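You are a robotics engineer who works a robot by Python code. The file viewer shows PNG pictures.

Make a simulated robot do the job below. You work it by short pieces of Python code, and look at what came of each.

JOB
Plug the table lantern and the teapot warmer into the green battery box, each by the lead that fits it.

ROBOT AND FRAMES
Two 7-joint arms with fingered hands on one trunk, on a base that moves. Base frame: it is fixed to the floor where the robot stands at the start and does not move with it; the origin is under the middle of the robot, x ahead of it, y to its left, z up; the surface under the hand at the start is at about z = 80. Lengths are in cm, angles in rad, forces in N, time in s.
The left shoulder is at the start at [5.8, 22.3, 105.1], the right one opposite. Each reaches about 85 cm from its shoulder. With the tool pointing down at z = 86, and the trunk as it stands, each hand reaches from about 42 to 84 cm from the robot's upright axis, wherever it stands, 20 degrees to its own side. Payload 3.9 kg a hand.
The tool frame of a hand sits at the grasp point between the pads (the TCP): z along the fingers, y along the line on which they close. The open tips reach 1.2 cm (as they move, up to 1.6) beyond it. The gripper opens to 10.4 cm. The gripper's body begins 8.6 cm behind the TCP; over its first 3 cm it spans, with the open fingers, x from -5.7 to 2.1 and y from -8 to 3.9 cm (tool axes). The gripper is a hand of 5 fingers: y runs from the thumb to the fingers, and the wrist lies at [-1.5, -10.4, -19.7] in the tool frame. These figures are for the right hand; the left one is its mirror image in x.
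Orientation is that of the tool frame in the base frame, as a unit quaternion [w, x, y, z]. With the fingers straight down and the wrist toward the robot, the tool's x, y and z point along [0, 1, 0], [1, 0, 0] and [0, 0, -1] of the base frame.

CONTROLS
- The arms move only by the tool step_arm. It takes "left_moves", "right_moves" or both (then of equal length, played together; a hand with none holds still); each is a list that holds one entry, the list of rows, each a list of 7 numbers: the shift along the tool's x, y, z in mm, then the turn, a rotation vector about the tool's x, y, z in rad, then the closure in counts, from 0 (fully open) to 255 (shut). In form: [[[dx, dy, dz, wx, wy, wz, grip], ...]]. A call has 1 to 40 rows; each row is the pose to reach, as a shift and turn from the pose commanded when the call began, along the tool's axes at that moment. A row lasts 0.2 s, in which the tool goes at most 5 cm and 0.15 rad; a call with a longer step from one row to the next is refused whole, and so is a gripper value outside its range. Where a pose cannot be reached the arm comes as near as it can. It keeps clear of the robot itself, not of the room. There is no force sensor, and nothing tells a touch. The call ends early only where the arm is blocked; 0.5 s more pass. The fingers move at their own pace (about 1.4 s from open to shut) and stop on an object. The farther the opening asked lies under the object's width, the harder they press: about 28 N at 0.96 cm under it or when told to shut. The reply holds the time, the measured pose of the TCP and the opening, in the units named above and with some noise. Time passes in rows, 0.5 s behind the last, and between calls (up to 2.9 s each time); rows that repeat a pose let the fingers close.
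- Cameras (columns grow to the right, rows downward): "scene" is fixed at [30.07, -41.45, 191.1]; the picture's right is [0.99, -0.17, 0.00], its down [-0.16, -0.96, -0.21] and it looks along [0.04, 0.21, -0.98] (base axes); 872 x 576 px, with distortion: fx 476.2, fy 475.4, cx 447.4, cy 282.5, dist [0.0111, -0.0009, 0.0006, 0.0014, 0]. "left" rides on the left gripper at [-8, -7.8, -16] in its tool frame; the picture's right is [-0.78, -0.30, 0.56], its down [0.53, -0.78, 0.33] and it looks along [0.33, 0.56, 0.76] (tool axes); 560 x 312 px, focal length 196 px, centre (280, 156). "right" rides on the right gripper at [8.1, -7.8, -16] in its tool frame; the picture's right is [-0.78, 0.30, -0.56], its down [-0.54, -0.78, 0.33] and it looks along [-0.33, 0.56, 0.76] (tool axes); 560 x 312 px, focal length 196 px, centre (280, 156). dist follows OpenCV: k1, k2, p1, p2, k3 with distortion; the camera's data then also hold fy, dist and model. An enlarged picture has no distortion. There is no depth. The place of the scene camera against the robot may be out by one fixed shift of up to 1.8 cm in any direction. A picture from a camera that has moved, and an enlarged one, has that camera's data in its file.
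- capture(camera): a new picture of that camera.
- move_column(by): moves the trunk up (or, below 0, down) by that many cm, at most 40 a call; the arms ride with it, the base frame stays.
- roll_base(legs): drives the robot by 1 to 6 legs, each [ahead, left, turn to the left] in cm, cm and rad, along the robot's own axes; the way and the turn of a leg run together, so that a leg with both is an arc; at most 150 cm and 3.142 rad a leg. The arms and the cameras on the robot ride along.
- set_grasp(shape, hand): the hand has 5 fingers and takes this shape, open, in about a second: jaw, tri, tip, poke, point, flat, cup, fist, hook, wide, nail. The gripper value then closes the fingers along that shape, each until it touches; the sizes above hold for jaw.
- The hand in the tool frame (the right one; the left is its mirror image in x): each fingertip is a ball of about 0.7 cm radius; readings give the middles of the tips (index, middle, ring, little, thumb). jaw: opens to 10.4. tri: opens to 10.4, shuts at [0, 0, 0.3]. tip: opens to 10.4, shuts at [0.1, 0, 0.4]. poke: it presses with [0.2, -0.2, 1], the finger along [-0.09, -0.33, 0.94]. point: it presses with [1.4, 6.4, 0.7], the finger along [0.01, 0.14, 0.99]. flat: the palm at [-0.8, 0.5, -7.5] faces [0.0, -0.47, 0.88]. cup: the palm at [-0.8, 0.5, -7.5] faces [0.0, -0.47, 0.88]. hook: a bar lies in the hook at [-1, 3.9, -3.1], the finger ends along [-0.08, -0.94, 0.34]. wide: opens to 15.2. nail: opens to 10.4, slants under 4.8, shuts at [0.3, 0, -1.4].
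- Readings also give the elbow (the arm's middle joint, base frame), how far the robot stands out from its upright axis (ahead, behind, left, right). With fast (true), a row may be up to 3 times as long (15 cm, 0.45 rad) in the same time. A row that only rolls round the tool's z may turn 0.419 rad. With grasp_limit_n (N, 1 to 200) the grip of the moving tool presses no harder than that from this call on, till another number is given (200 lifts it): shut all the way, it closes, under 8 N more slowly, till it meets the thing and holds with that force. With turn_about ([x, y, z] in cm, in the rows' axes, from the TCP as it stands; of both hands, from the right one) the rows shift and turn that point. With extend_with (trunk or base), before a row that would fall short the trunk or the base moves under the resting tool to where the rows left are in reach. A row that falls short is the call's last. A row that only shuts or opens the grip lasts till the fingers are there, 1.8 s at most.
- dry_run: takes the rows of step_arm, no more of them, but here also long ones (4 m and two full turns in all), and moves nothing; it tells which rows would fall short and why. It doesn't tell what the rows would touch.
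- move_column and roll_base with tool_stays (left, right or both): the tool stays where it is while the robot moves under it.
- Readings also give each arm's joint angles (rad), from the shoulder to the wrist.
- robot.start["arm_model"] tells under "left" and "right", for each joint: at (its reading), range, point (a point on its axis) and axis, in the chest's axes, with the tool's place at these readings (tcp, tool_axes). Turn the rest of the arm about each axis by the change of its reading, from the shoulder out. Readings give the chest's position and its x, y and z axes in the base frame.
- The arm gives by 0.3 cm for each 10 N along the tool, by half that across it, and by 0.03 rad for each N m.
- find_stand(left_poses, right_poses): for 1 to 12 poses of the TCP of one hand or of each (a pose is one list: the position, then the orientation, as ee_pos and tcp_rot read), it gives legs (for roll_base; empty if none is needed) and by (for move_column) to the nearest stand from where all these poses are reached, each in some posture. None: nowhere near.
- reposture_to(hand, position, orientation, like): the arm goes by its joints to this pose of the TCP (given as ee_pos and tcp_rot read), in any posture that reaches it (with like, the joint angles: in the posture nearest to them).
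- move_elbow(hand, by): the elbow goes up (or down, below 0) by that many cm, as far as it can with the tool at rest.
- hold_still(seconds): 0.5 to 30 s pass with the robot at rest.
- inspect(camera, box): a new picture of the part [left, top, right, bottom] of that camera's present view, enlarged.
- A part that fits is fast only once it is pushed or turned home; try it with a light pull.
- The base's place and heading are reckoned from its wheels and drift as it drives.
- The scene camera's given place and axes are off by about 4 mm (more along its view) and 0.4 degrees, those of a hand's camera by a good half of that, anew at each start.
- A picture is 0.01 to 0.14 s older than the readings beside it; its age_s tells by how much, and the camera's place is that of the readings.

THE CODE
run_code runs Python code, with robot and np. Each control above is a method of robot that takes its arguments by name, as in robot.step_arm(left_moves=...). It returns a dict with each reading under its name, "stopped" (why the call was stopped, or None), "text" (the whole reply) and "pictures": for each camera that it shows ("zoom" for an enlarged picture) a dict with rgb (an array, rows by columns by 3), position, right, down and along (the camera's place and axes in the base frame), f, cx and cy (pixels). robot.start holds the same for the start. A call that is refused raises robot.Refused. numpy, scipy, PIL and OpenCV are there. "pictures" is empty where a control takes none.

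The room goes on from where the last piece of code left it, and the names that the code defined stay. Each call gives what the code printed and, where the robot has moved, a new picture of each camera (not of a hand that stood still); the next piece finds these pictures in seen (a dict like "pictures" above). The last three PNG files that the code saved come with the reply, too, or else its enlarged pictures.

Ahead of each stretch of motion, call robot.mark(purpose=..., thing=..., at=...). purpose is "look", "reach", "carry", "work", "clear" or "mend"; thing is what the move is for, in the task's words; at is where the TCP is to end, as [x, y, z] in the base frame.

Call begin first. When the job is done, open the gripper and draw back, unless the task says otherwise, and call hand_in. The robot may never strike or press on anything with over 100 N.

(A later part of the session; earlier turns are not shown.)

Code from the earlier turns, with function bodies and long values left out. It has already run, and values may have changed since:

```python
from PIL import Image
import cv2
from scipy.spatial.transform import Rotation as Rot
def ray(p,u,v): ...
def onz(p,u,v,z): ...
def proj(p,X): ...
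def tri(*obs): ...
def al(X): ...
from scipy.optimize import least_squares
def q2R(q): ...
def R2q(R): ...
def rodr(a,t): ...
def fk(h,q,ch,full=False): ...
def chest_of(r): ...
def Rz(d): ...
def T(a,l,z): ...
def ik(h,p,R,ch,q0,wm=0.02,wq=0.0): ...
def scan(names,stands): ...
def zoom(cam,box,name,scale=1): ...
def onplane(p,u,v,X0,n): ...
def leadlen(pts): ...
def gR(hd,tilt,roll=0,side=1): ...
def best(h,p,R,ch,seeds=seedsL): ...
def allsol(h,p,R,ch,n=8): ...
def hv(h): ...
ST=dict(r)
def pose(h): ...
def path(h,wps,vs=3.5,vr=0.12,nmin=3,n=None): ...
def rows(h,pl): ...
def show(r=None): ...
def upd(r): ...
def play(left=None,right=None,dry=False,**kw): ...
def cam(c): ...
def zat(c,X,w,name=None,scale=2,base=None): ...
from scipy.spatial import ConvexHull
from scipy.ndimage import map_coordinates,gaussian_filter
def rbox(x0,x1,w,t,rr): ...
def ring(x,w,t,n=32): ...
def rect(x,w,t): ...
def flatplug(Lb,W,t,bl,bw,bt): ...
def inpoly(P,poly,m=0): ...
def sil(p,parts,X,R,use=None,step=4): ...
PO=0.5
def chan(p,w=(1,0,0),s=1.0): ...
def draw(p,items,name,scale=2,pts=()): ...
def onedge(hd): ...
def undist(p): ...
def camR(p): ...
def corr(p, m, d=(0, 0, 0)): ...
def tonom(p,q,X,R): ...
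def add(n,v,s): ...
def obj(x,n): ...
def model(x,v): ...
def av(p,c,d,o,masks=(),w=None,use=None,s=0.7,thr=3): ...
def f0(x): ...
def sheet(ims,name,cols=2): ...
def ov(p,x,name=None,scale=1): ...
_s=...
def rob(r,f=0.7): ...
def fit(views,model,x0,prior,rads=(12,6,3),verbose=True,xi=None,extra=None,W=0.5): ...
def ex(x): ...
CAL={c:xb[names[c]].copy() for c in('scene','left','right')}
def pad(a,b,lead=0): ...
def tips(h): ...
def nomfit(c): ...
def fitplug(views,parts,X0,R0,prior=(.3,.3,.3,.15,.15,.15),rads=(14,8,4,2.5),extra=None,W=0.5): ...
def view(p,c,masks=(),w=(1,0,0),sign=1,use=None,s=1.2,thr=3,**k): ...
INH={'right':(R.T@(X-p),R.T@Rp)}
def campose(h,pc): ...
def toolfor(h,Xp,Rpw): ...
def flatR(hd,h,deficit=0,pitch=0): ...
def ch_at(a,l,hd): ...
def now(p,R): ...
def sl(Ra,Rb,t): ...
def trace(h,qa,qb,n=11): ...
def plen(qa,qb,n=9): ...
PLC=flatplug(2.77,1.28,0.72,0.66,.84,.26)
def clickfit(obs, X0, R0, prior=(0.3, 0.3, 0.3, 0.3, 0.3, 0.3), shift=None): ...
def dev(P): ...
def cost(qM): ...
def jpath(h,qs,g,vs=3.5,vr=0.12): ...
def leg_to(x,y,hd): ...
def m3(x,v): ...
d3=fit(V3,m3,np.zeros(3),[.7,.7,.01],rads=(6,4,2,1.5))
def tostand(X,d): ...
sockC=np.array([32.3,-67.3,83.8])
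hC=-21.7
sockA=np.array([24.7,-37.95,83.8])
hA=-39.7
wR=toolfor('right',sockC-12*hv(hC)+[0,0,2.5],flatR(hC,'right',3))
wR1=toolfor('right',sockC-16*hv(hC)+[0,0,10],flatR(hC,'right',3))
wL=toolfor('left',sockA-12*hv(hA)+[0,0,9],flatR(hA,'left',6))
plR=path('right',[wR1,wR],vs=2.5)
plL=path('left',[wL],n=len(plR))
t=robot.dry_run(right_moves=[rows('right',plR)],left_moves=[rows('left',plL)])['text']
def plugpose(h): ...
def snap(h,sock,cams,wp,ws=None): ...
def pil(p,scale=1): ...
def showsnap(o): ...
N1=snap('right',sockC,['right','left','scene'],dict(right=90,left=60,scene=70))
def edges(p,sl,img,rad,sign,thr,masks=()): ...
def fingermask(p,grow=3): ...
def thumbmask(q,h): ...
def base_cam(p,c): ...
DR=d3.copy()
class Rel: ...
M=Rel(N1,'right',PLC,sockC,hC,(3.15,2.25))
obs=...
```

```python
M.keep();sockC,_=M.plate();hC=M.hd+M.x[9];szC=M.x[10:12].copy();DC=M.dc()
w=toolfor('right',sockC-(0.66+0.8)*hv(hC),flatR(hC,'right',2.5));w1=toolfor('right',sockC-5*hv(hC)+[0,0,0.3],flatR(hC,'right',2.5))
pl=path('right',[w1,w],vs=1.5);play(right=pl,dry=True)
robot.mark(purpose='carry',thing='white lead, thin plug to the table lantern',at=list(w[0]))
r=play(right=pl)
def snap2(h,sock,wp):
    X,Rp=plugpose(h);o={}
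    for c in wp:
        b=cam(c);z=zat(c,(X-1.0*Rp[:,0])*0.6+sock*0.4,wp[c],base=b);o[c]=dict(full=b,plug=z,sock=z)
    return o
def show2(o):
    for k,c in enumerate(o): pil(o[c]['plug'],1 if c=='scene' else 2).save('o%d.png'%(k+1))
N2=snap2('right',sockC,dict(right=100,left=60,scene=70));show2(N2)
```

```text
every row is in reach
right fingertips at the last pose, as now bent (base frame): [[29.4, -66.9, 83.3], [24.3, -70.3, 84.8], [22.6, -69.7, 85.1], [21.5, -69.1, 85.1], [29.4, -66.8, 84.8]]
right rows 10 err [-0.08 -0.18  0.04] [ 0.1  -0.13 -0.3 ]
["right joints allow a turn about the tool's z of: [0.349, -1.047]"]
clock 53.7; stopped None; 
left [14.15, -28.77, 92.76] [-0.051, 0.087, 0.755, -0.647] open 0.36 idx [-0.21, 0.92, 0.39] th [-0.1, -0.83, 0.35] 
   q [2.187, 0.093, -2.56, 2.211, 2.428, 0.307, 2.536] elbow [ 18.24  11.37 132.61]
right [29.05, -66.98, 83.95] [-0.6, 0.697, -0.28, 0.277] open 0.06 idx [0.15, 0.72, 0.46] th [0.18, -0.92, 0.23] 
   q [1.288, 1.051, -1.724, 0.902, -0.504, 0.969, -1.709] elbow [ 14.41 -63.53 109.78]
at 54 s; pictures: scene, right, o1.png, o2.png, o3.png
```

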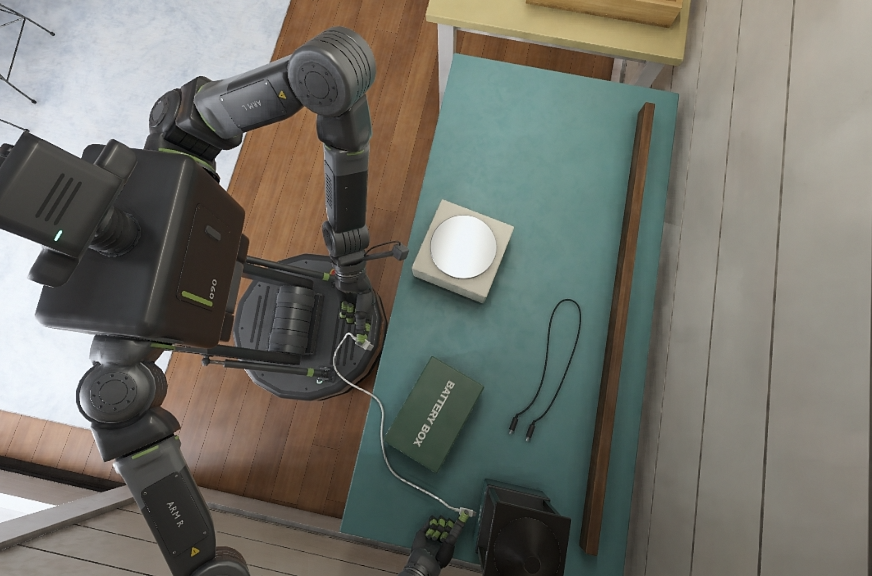

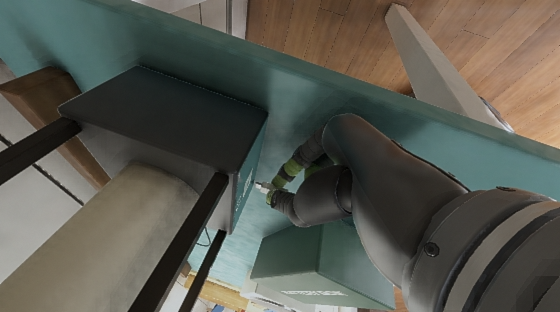

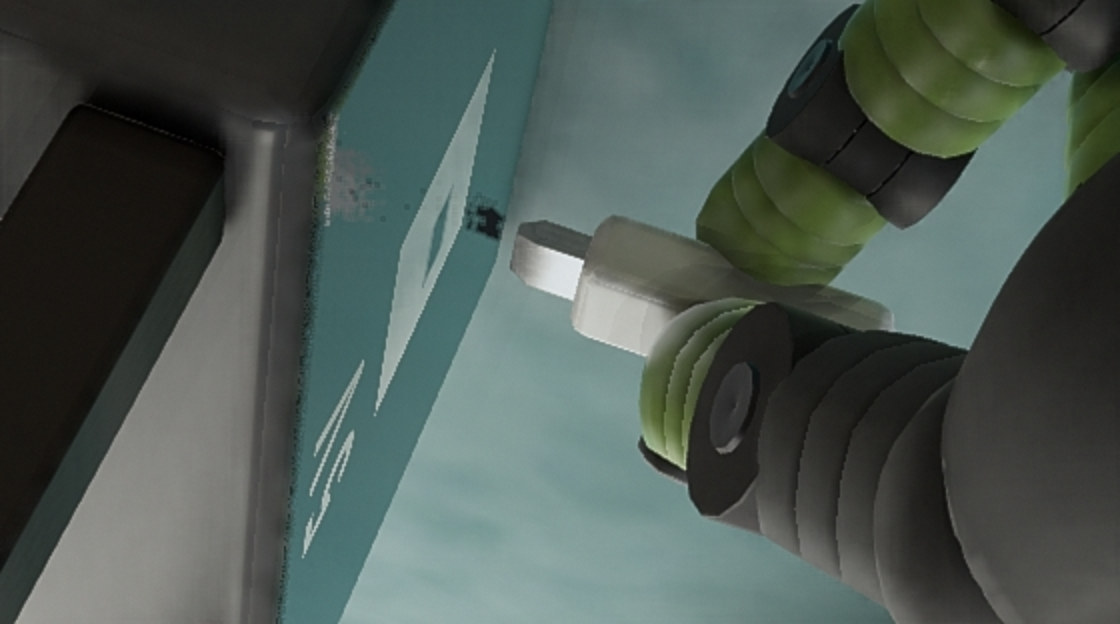

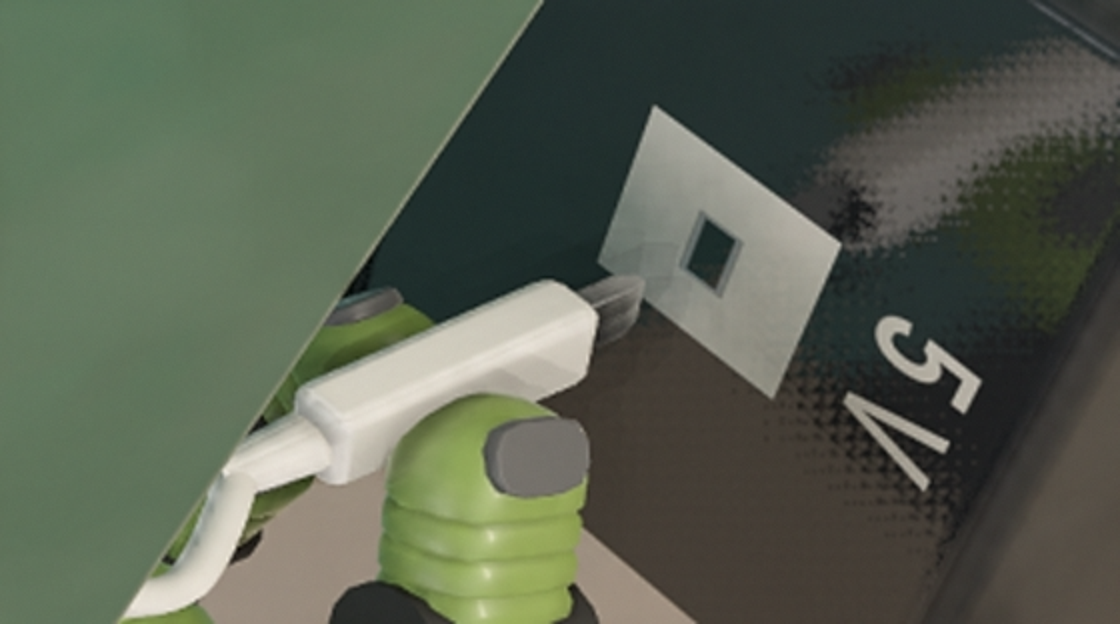

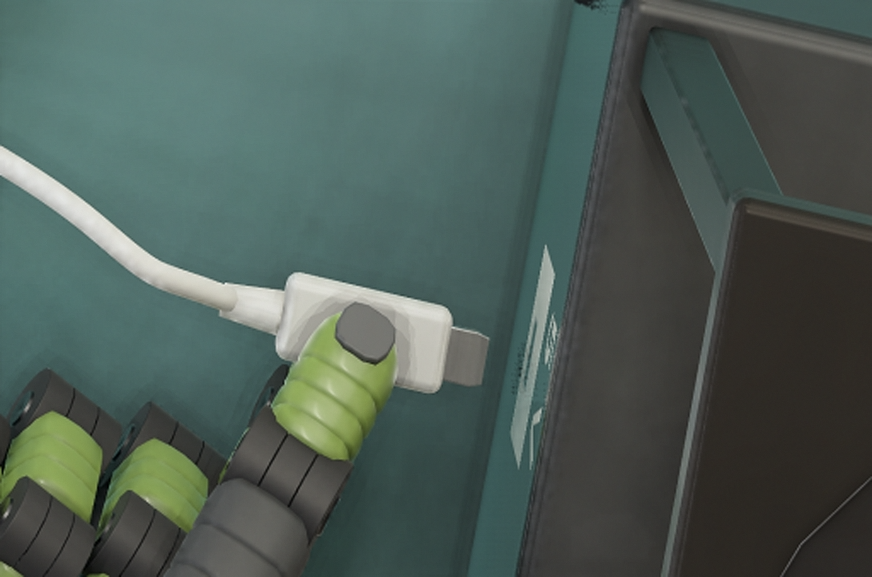

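```python
def auto(s,rad=28,skip=()):
    obs=[]
    for c in s.cams:
        for k in('plug','sock'):
            if (c,k) in skip: continue
            q=s.cm(s.x,c,k);X,R=s.plug() if k=='plug' else s.plate();parts=s.parts if k=='plug' else[rect(0,*s.x[10:12])]
            sm=sil(q,parts,X,R,use=[0,1],step=2);tm=thumbmask(q,s.h)
            P=np.array([a[4] for a in sm]);Nn=np.array([a[5] for a in sm]);ok=~inpoly(P,tm);P=P[ok];Nn=Nn[ok]
            if len(P)<8: continue
            a=gaussian_filter(q['rgb'].astype(float),(1.2,1.2,0));g=a.min(2) if not(getattr(s,'dark',False) and k=='plug') else -a[...,1]
            gy,gx=np.gradient(g);H_,W_=g.shape;bs=None
            d=np.arange(-rad,rad+1);DX,DY=np.meshgrid(d,d);u=np.clip((P[:,0][:,None]+DX.ravel()).astype(int),0,W_-1);v=np.clip((P[:,1][:,None]+DY.ravel()).astype(int),0,H_-1)
            sc=np.tanh(-(gx[v,u]*Nn[:,0:1]+gy[v,u]*Nn[:,1:2])/6).sum(0);j=np.argmax(sc);sh=np.array([DX.ravel()[j],DY.ravel()[j]]);print(c,k,sh,round(sc[j]/len(P),2),end='; ')
            for Pm in([(0,0,0),(-1.5,0,0)] if k=='plug' else[(0,0,0)]): obs.append((c,k,Pm,proj(q,X+R@np.array(Pm))+sh))
    print();s.clicks(obs)
Rel.auto=auto
M=Rel(N2,'right',PLC,sockC,hC,szC,dc=DC);M.auto();M.refine();M.report(.66);M.draw(('plug',))
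```

```text
right plug [13  8] 0.19; right sock [1 7] 0.96; left plug [ 2 -3] 0.89; left sock [1 0] 0.96; scene plug [3 5] 0.92; scene sock [-1  1] 0.98; 
click res [-3.17 -0.85 -2.16 -0.42  2.6   0.53 -0.93  1.01 -0.89  0.95  0.86 -0.69 -1.46 -0.82 -1.3  -0.5   1.39  0.67]
n [78, 132, 65, 126, 110, 153] med [0.39, 0.2, 0.29, 0.03, 0.49, 0.23]
socket [ 32.27 -67.47  84.12] -21.55 size [3.04 2.23] | tip (ahead,left,up) [-0.74 -0.26 -0.02] front [-1.4  -0.26 -0.03] yaw -0.3 pitch up 1.2 roll(left side up) -4.8
in hand [ 1.42 -0.22  1.15] [ 0.91 -0.03  0.41] [0.   1.   0.06] cam shifts [array([0.  , 0.01, 0.  ]), array([ 0.01,  0.04, -0.03]), array([0.16, 0.13, 0.35])]
at 54 s; pictures: o1.png, o2.png, o3.png
```

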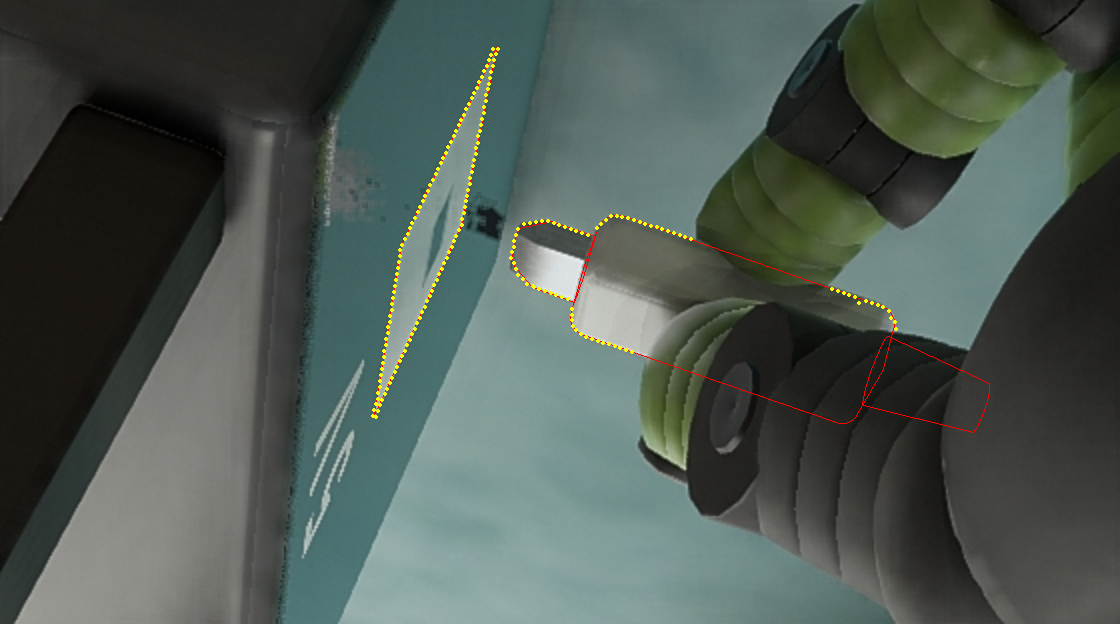

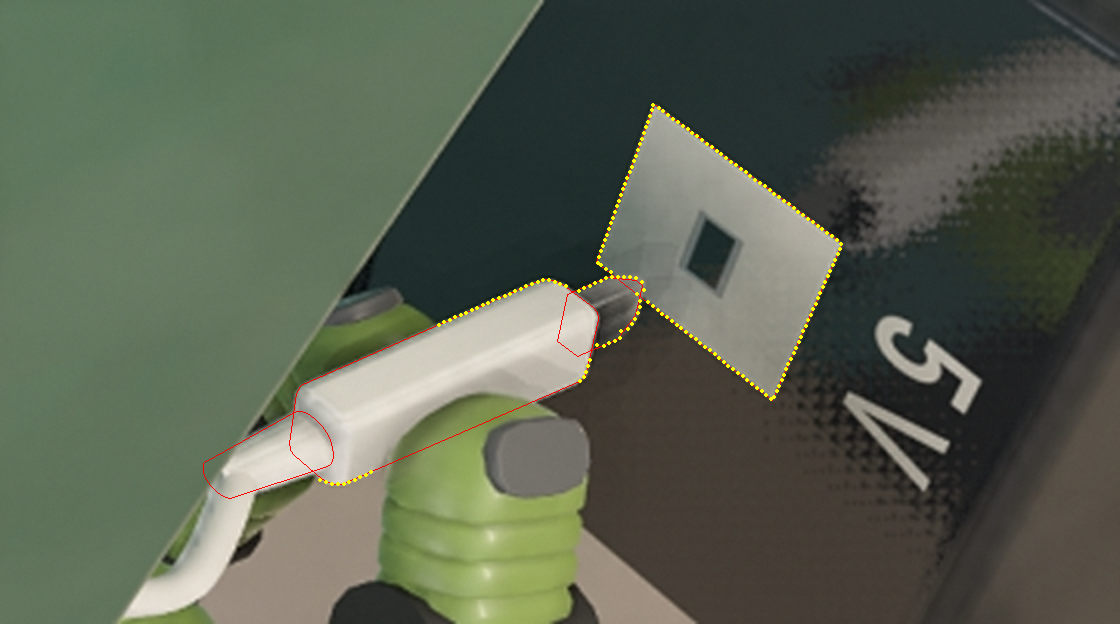

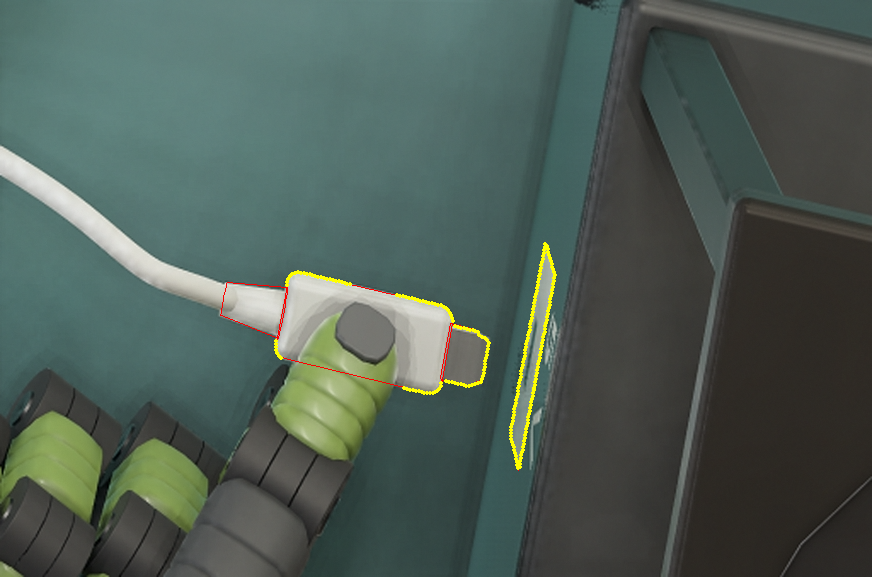

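```python
def nudge(h,M,bl,d,rot=(0,0,0)):
    # shift d and turn rot (deg about ahead,left,up axes) about the tip, in the socket's axes
    X,R=M.plug();Sx,Sr=M.plate();tip=X+R[:,0]*bl;p,Rt=pose(h);Q=Rot.from_rotvec(Sr@np.radians(rot)).as_matrix()
    return tip+Sr@np.array(d)+Q@(p-tip),Q@Rt
def meas(h,parts,bl,sock,hd,size,wp,skip=(),dark=False,init=True,skipa=()):
    global DC
    N=snap2(h,sock,wp);M=Rel(N,h,parts,sock,hd,size,dc=DC);M.dark=dark
    if init: M.auto(skip=tuple(skip)+tuple(skipa))
    M.refine(skip=skip);M.report(bl);M.draw(('plug',));return M
M.keep();sockC,_=M.plate();DC=M.dc()
w=nudge('right',M,.66,[0.55,0.26,0.02],(2.5,0.6,0))
robot.mark(purpose='work',thing='white lead, thin plug into the table lantern',at=list(w[0]))
r=play(right=path('right',[w],n=3))
WP=dict(right=100,left=60,scene=70)
M=meas('right',PLC,.66,sockC,hC,szC,WP,skipa=[('right','plug')])
```

```text
right rows 3 err [ 0.22  0.04 -0.06] [0.16 0.08 0.01]
["right joints allow a turn about the tool's z of: [0.349, -1.047]"]
clock 54.9; stopped None; 
left [14.15, -28.77, 92.75] [-0.051, 0.086, 0.755, -0.648] open 0.36 idx [-0.21, 0.92, 0.39] th [-0.1, -0.83, 0.35] 
   q [2.187, 0.091, -2.56, 2.211, 2.428, 0.307, 2.536] elbow [ 18.24  11.37 132.61]
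right [29.88, -66.89, 83.92] [-0.617, 0.682, -0.285, 0.272] open 0.0 idx [0.15, 0.72, 0.46] th [-0.17, -0.88, 0.25] 
   q [1.264, 1.004, -1.7, 0.812, -0.463, 1.031, -1.73] elbow [ 15.39 -62.35 109.  ]
right sock [1 0] 0.83; left plug [4 8] 0.61; left sock [0 0] 0.86; scene plug [-4  2] 0.89; scene sock [1 0] 0.76; 
click res [ 0.01 -0.02 -0.12  0.09 -0.13  0.15  0.12 -0.1   0.12 -0.03  0.21 -0.04 -0.14  0.03]
n [79, 118, 73, 110, 123, 137] med [0.75, 0.23, 0.58, 0.01, 0.65, 0.25]
socket [ 32.27 -67.45  84.1 ] -21.52 size [3.04 2.23] | tip (ahead,left,up) [-0.1   0.15  0.24] front [-0.76  0.15  0.19] yaw -0.2 pitch up 4.5 roll(left side up) -4.3
in hand [ 1.31 -0.45  1.13] [ 0.91 -0.1   0.41] [0.08 0.99 0.06] cam shifts [array([ 0., -0., -0.]), array([-0.02,  0.03, -0.04]), array([0.14, 0.08, 0.29])]
at 55 s; pictures: scene, right, o1.png, o2.png, o3.png
```

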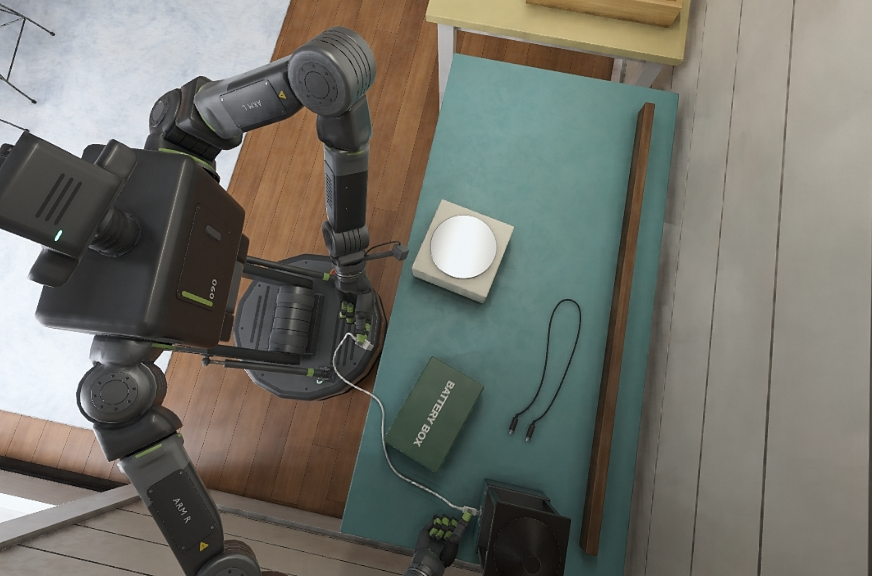

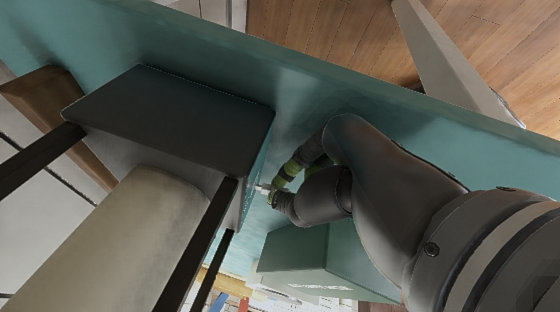

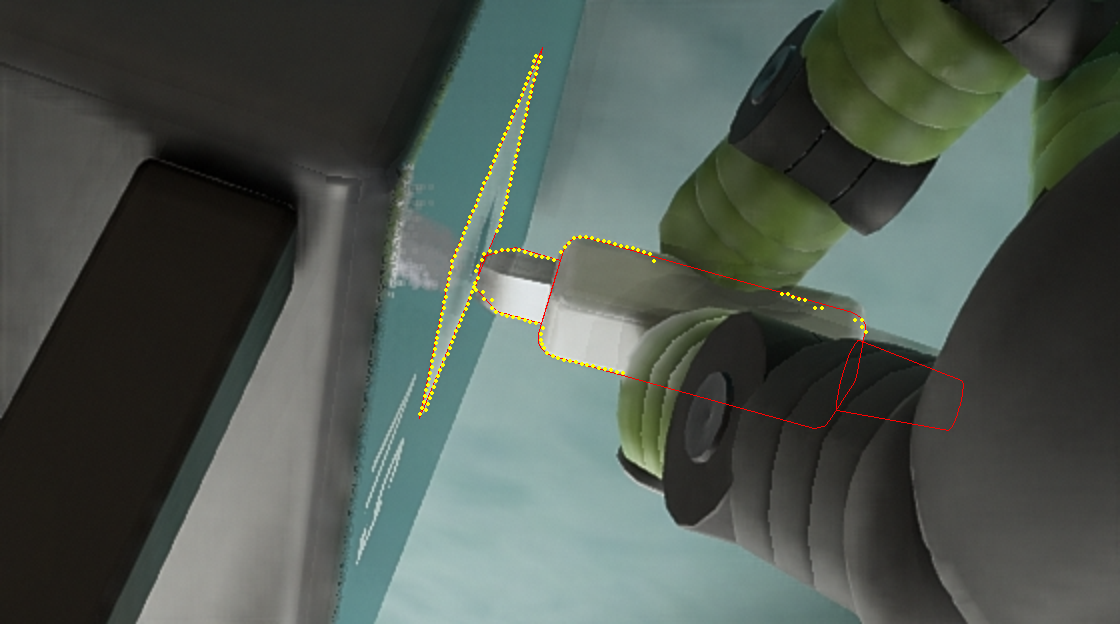

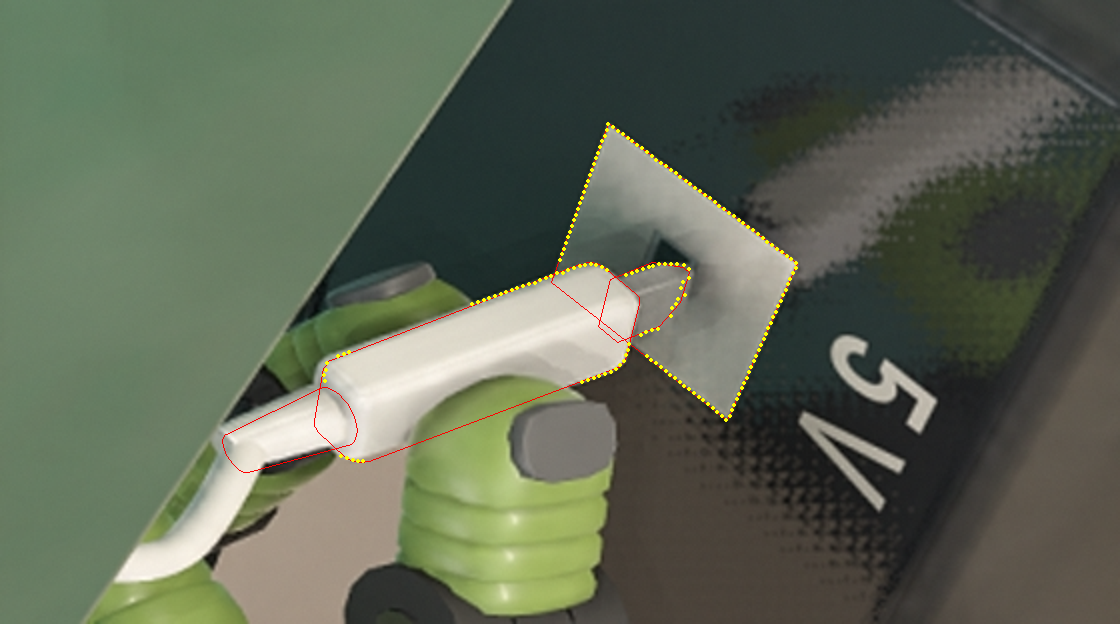

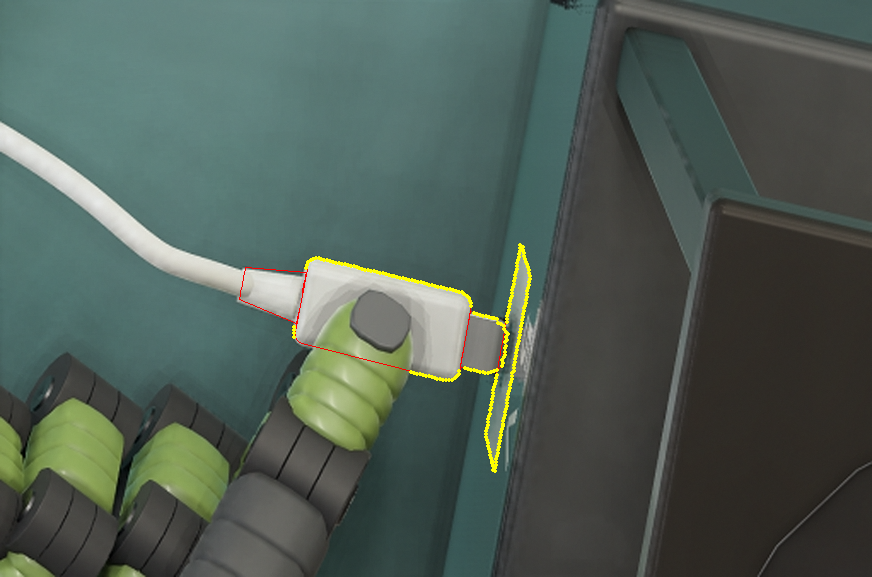

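```python
k1=zoom('right',[240,75,420,200],'o1.png',2)
k2=zat('left',sockC,32,'o2.png')
k3=zat('left',pose('right')[0]+[-4,-4,-1],90,'o3.png')
p,R=pose('right')
for P in [(-1.1,4.1,-7.6),(1.5,3.7,-7.8),(1,3.3,-3.6),(-3,3.7,-7.8)]: print(P,(p+R@P)[2])
```

```text
(-1.1, 4.1, -7.6) 80.51279516334307
(1.5, 3.7, -7.8) 80.97953135895115
(1, 3.3, -3.6) 80.98348032310979
(-3, 3.7, -7.8) 80.89268911172782
at 55 s; pictures: o1.png, o2.png, o3.png
```

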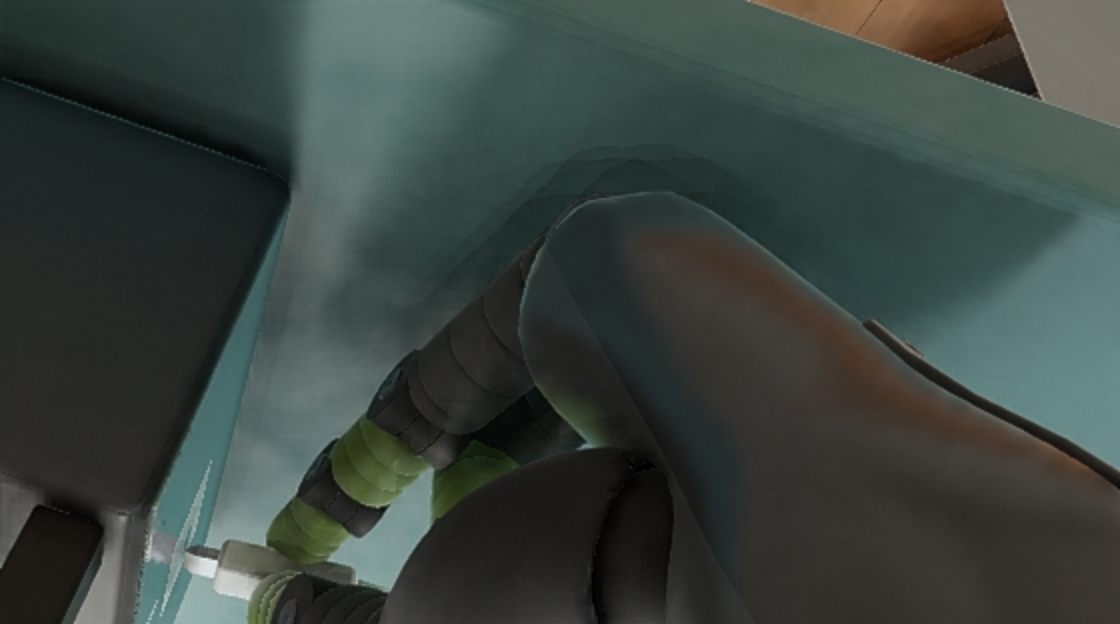

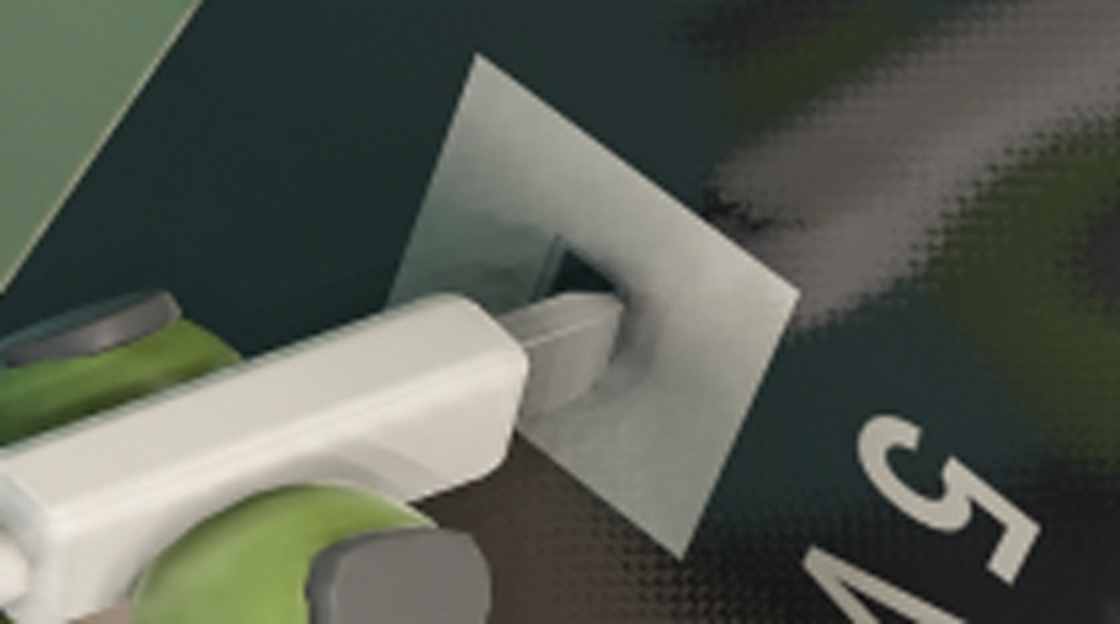

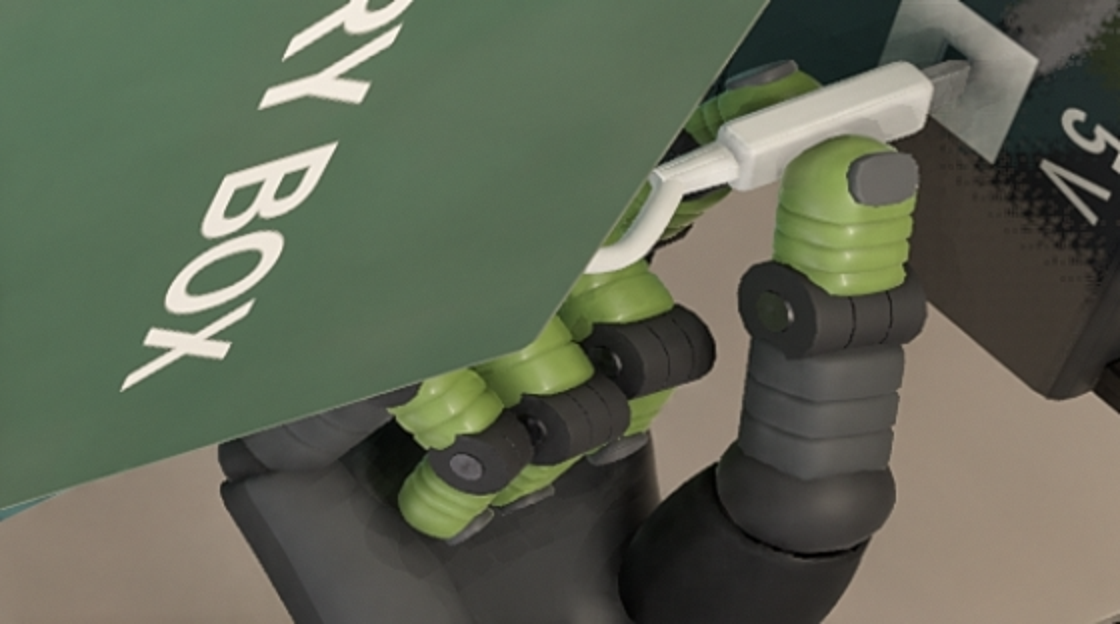

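```python
pil(M.N['right']['plug'],2).save('o1.png')
N3=M.N;M=Rel(N3,'right',PLC,sockC,hC,szC,dc=DC)
M.clicks([('right','plug',(0,.42,.13),(278.5,130)),('right','plug',(0,.42,-.13),(275.5,141.5)),('right','plug',(0,-.42,-.13),(270.5,162)),('right','plug',(-2.72,.59,.31),(428,152)),('right','sock',(0,0,0),(240,117)),
('left','plug',(0,-.42,.13),(311,138.5)),('left','plug',(-2.72,-.59,.31),(160,183)),('left','plug',(-2.72,.59,-.31),(180,227)),('left','sock',(0,1,-1),(304,62)),('left','sock',(0,-1,1),(363,210)),
('scene','plug',(0,-.42,-.13),(470,312)),('scene','plug',(0,.42,-.13),(462,367)),('scene','plug',(-2.72,-.59,-.31),(309,262)),('scene','sock',(0,1,-1),(521,244)),('scene','sock',(0,-1,1),(495,470))])
M.refine(rads=(4,3,2,1.5));M.report(.66);M.draw(('plug',))
```

```text
click res [-0.3  -0.21 -0.43  0.57 -0.46  0.15  0.97  0.25  0.13 -0.4  -1.43  0.47  1.21 -1.58 -1.66  1.81  0.26 -0.04  0.64 -0.34  0.54 -0.32 -0.05 -0.69
  1.32  1.08 -0.37 -0.4  -0.51  0.34]
n [82, 120, 71, 110, 125, 137] med [0.25, 0.25, 0.26, 0.01, 0.46, 0.25]
socket [ 32.27 -67.45  84.09] -21.51 size [3.04 2.23] | tip (ahead,left,up) [-0.11  0.17  0.29] front [-0.77  0.16  0.21] yaw 0.6 pitch up 7.0 roll(left side up) -3.4
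in hand [ 1.3  -0.47  1.13] [ 0.9  -0.14  0.42] [0.12 0.99 0.09] cam shifts [array([ 0.,  0., -0.]), array([ 0.01,  0.02, -0.  ]), array([0.14, 0.1 , 0.32])]
at 55 s; pictures: o1.png, o2.png, o3.png
```

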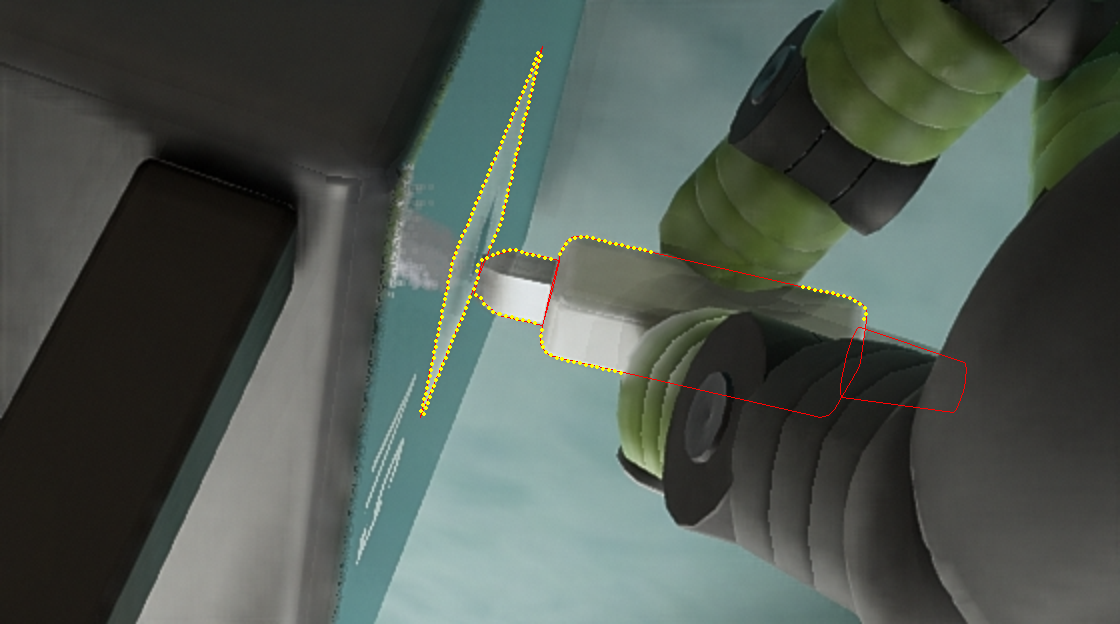

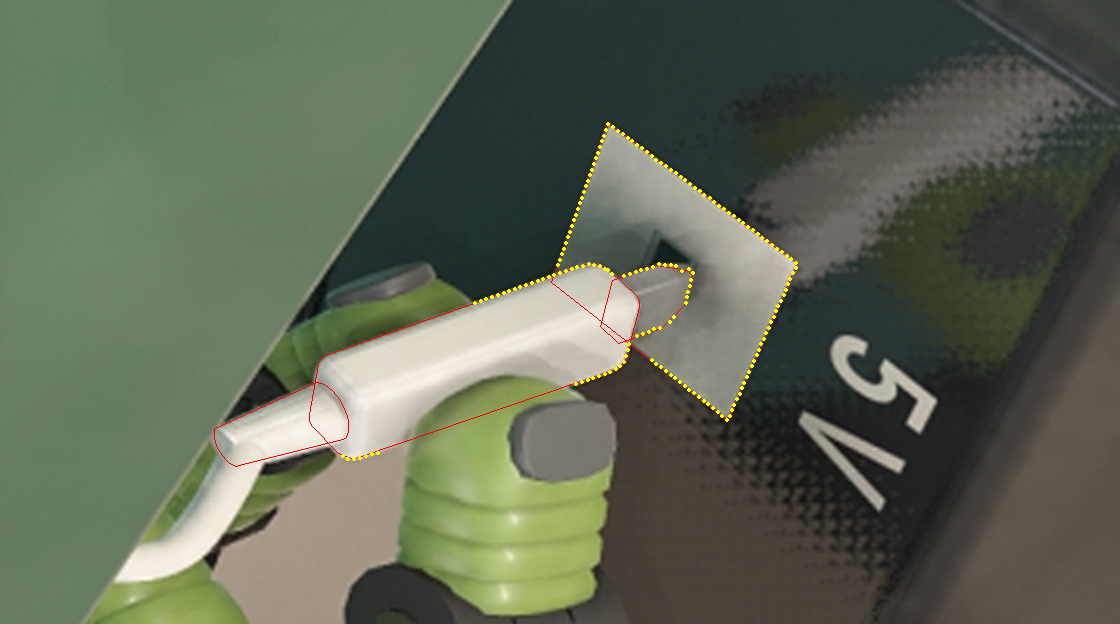

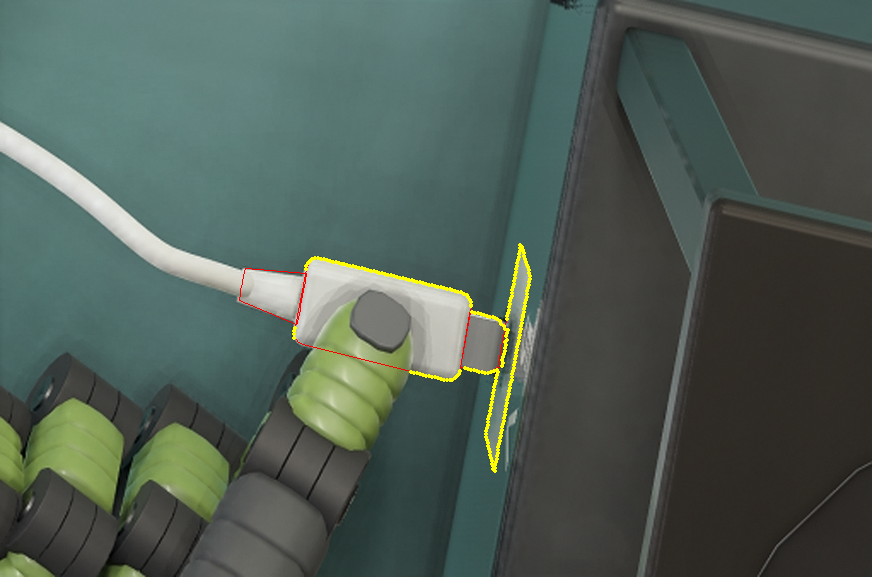

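```python
M.keep();sockC,_=M.plate();DC=M.dc()
w=nudge('right',M,.66,[-0.12,-0.15,-0.25],(1.0,5.5,0))
robot.mark(purpose='work',thing='white lead, thin plug into the table lantern',at=list(w[0]))
r=play(right=path('right',[w],n=4))
M=meas('right',PLC,.66,sockC,hC,szC,WP,skipa=[('right','plug')])
```

```text
right rows 4 err [-0.08 -0.14  0.09] [-0.01 -0.17  0.16]
["right joints allow a turn about the tool's z of: [0.175, -1.047]"]
clock 56.1; stopped None; 
left [14.17, -28.77, 92.75] [-0.051, 0.087, 0.755, -0.647] open 0.36 idx [-0.21, 0.92, 0.39] th [-0.1, -0.83, 0.35] 
   q [2.187, 0.091, -2.56, 2.211, 2.428, 0.307, 2.536] elbow [ 18.24  11.37 132.61]
right [29.6, -67.11, 83.98] [-0.622, 0.676, -0.315, 0.236] open 0.0 idx [0.15, 0.72, 0.46] th [-0.17, -0.88, 0.25] 
   q [1.283, 0.962, -1.721, 0.728, -0.475, 1.134, -1.658] elbow [ 16.47 -61.73 108.96]
right sock [ -1 -13] 0.8; left plug [-13 -12] 0.89; left sock [-11  -1] 0.88; scene plug [  3 -19] 0.94; scene sock [-1 -1] 0.96; 
click res [ 0.08  0.02  0.07  0.05  0.1  -0.13 -0.03  0.06 -0.23 -0.03  0.05  0.07  0.13 -0.01]
n [81, 124, 75, 112, 125, 154] med [0.47, 0.26, 0.29, 0.03, 0.5, 0.25]
socket [ 32.27 -67.59  83.98] -21.57 size [3.03 2.24] | tip (ahead,left,up) [-0.26  0.12  0.05] front [-0.92  0.11  0.  ] yaw 1.0 pitch up 3.7 roll(left side up) -2.7
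in hand [ 1.31 -0.25  1.29] [ 0.89 -0.18  0.42] [0.15 0.98 0.1 ] cam shifts [array([ 0.01,  0.01, -0.  ]), array([ 0.09,  0.01, -0.05]), array([0.17, 0.19, 0.33])]
at 56 s; pictures: scene, right, o1.png, o2.png, o3.png
```

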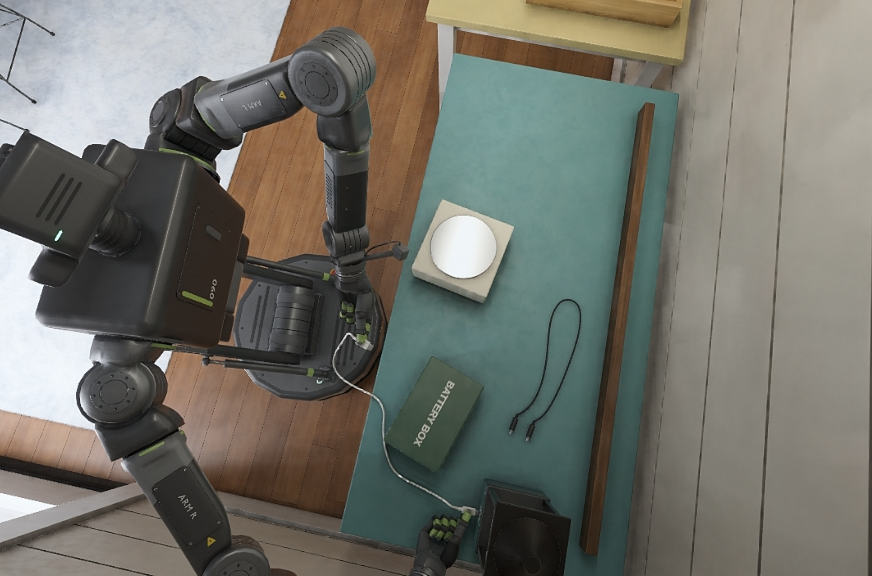

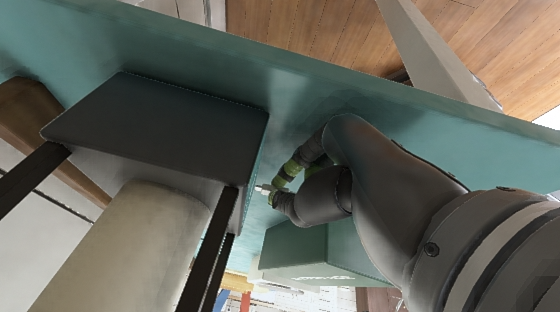

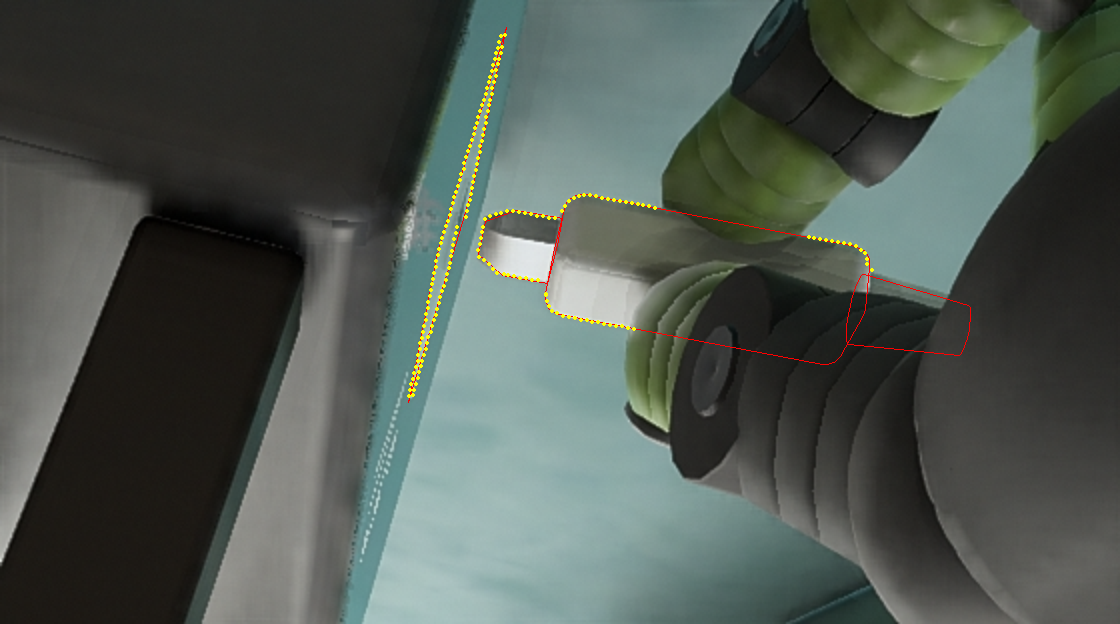

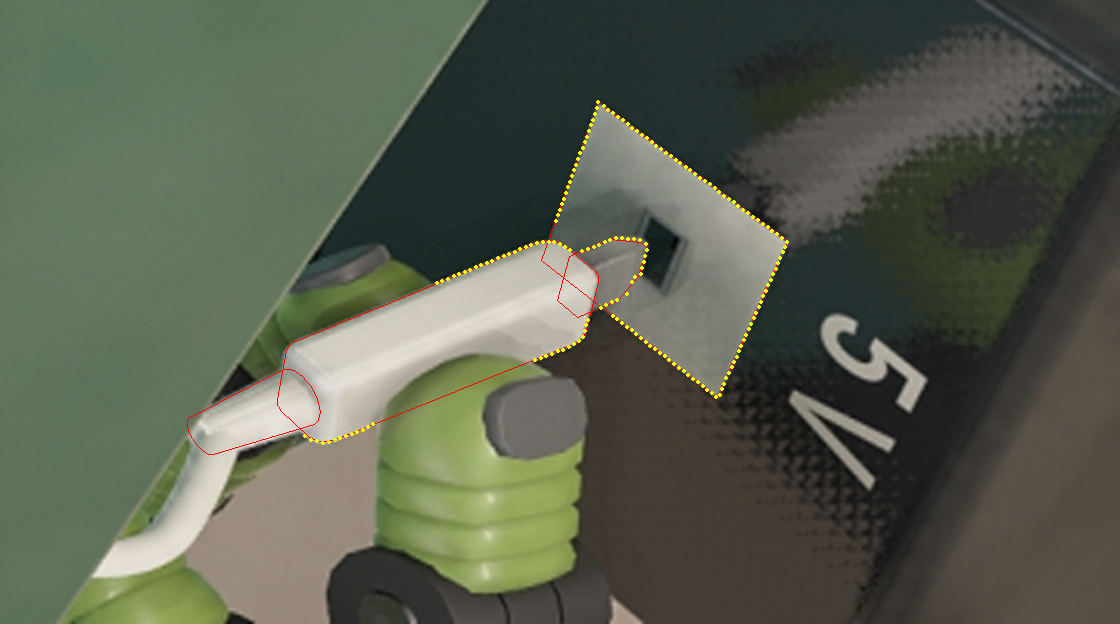

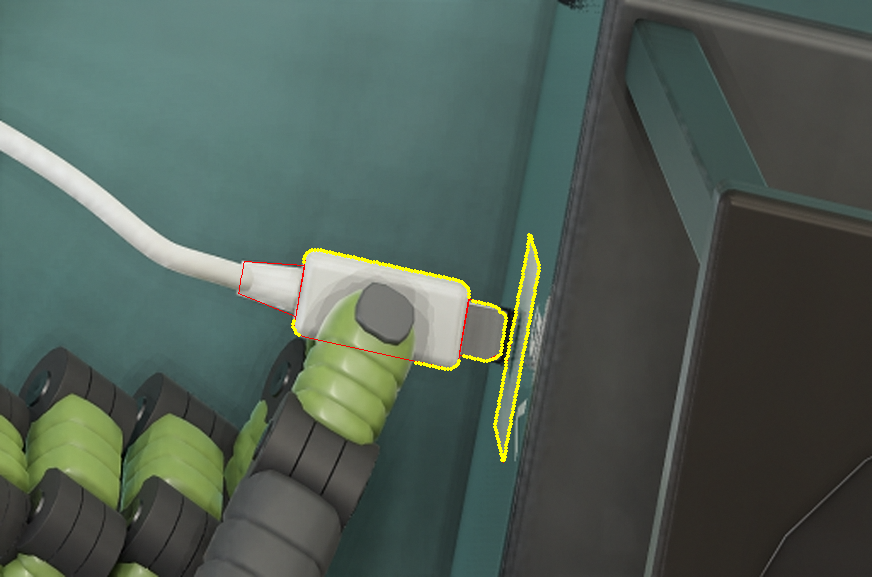

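```python
M.keep();sockC,_=M.plate();DC=M.dc()
w0=nudge('right',M,.66,[0.03,-0.13,-0.06],(0.5,2.5,-0.5));w=nudge('right',M,.66,[0.62,-0.13,-0.06],(0.5,2.5,-0.5))
pl=[w0+(255,),w0+(255,)]+[(w0[0]+(w[0]-w0[0])*t,w[1],255) for t in(.25,.5,.75,1)]
r=play(right=pl)
M=meas('right',PLC,.66,sockC,hC,szC,WP,skipa=[('right','plug')])
```

```text
right rows 6 err [-0.25 -0.02 -0.02] [-0.21  0.25  0.11]
["right joints allow a turn about the tool's z of: [0.175, -1.222]"]
clock 57.6; stopped None; 
left [14.13, -28.77, 92.76] [-0.051, 0.087, 0.755, -0.648] open 0.36 idx [-0.21, 0.92, 0.39] th [-0.1, -0.83, 0.35] 
   q [2.187, 0.091, -2.56, 2.211, 2.428, 0.307, 2.536] elbow [ 18.24  11.37 132.61]
right [29.88, -67.46, 84.0] [-0.622, 0.674, -0.333, 0.221] open 0.0 idx [0.15, 0.72, 0.46] th [-0.17, -0.88, 0.25] 
   q [1.292, 0.918, -1.73, 0.641, -0.48, 1.201, -1.627] elbow [ 17.34 -60.77 108.94]
right sock [  3 -22] 0.06; left plug [-3  3] 0.95; left sock [ 0 -1] 0.86; scene plug [-1  2] 0.68; scene sock [0 2] 0.81; 
click res [ 0.01  0.12  0.49 -0.5   0.53 -0.71 -0.53  0.54 -0.8   0.09 -0.54  0.24  0.7  -0.15]
n [42, 63, 75, 110, 125, 118] med [0.59, 0.29, 0.27, 0.05, 0.54, 0.2]
socket [ 32.26 -67.83  83.68] -21.62 size [3.04 2.25] | tip (ahead,left,up) [ 0.03 -0.08  0.  ] front [-0.63 -0.11 -0.02] yaw 2.5 pitch up 1.7 roll(left side up) -3.9
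in hand [1.41 0.03 1.12] [ 0.88 -0.19  0.44] [0.17 0.98 0.08] cam shifts [array([ 0.  ,  0.03, -0.01]), array([-0.01, -0.07,  0.04]), array([0.19, 0.25, 0.23])]
at 58 s; pictures: scene, right, o1.png, o2.png, o3.png
```

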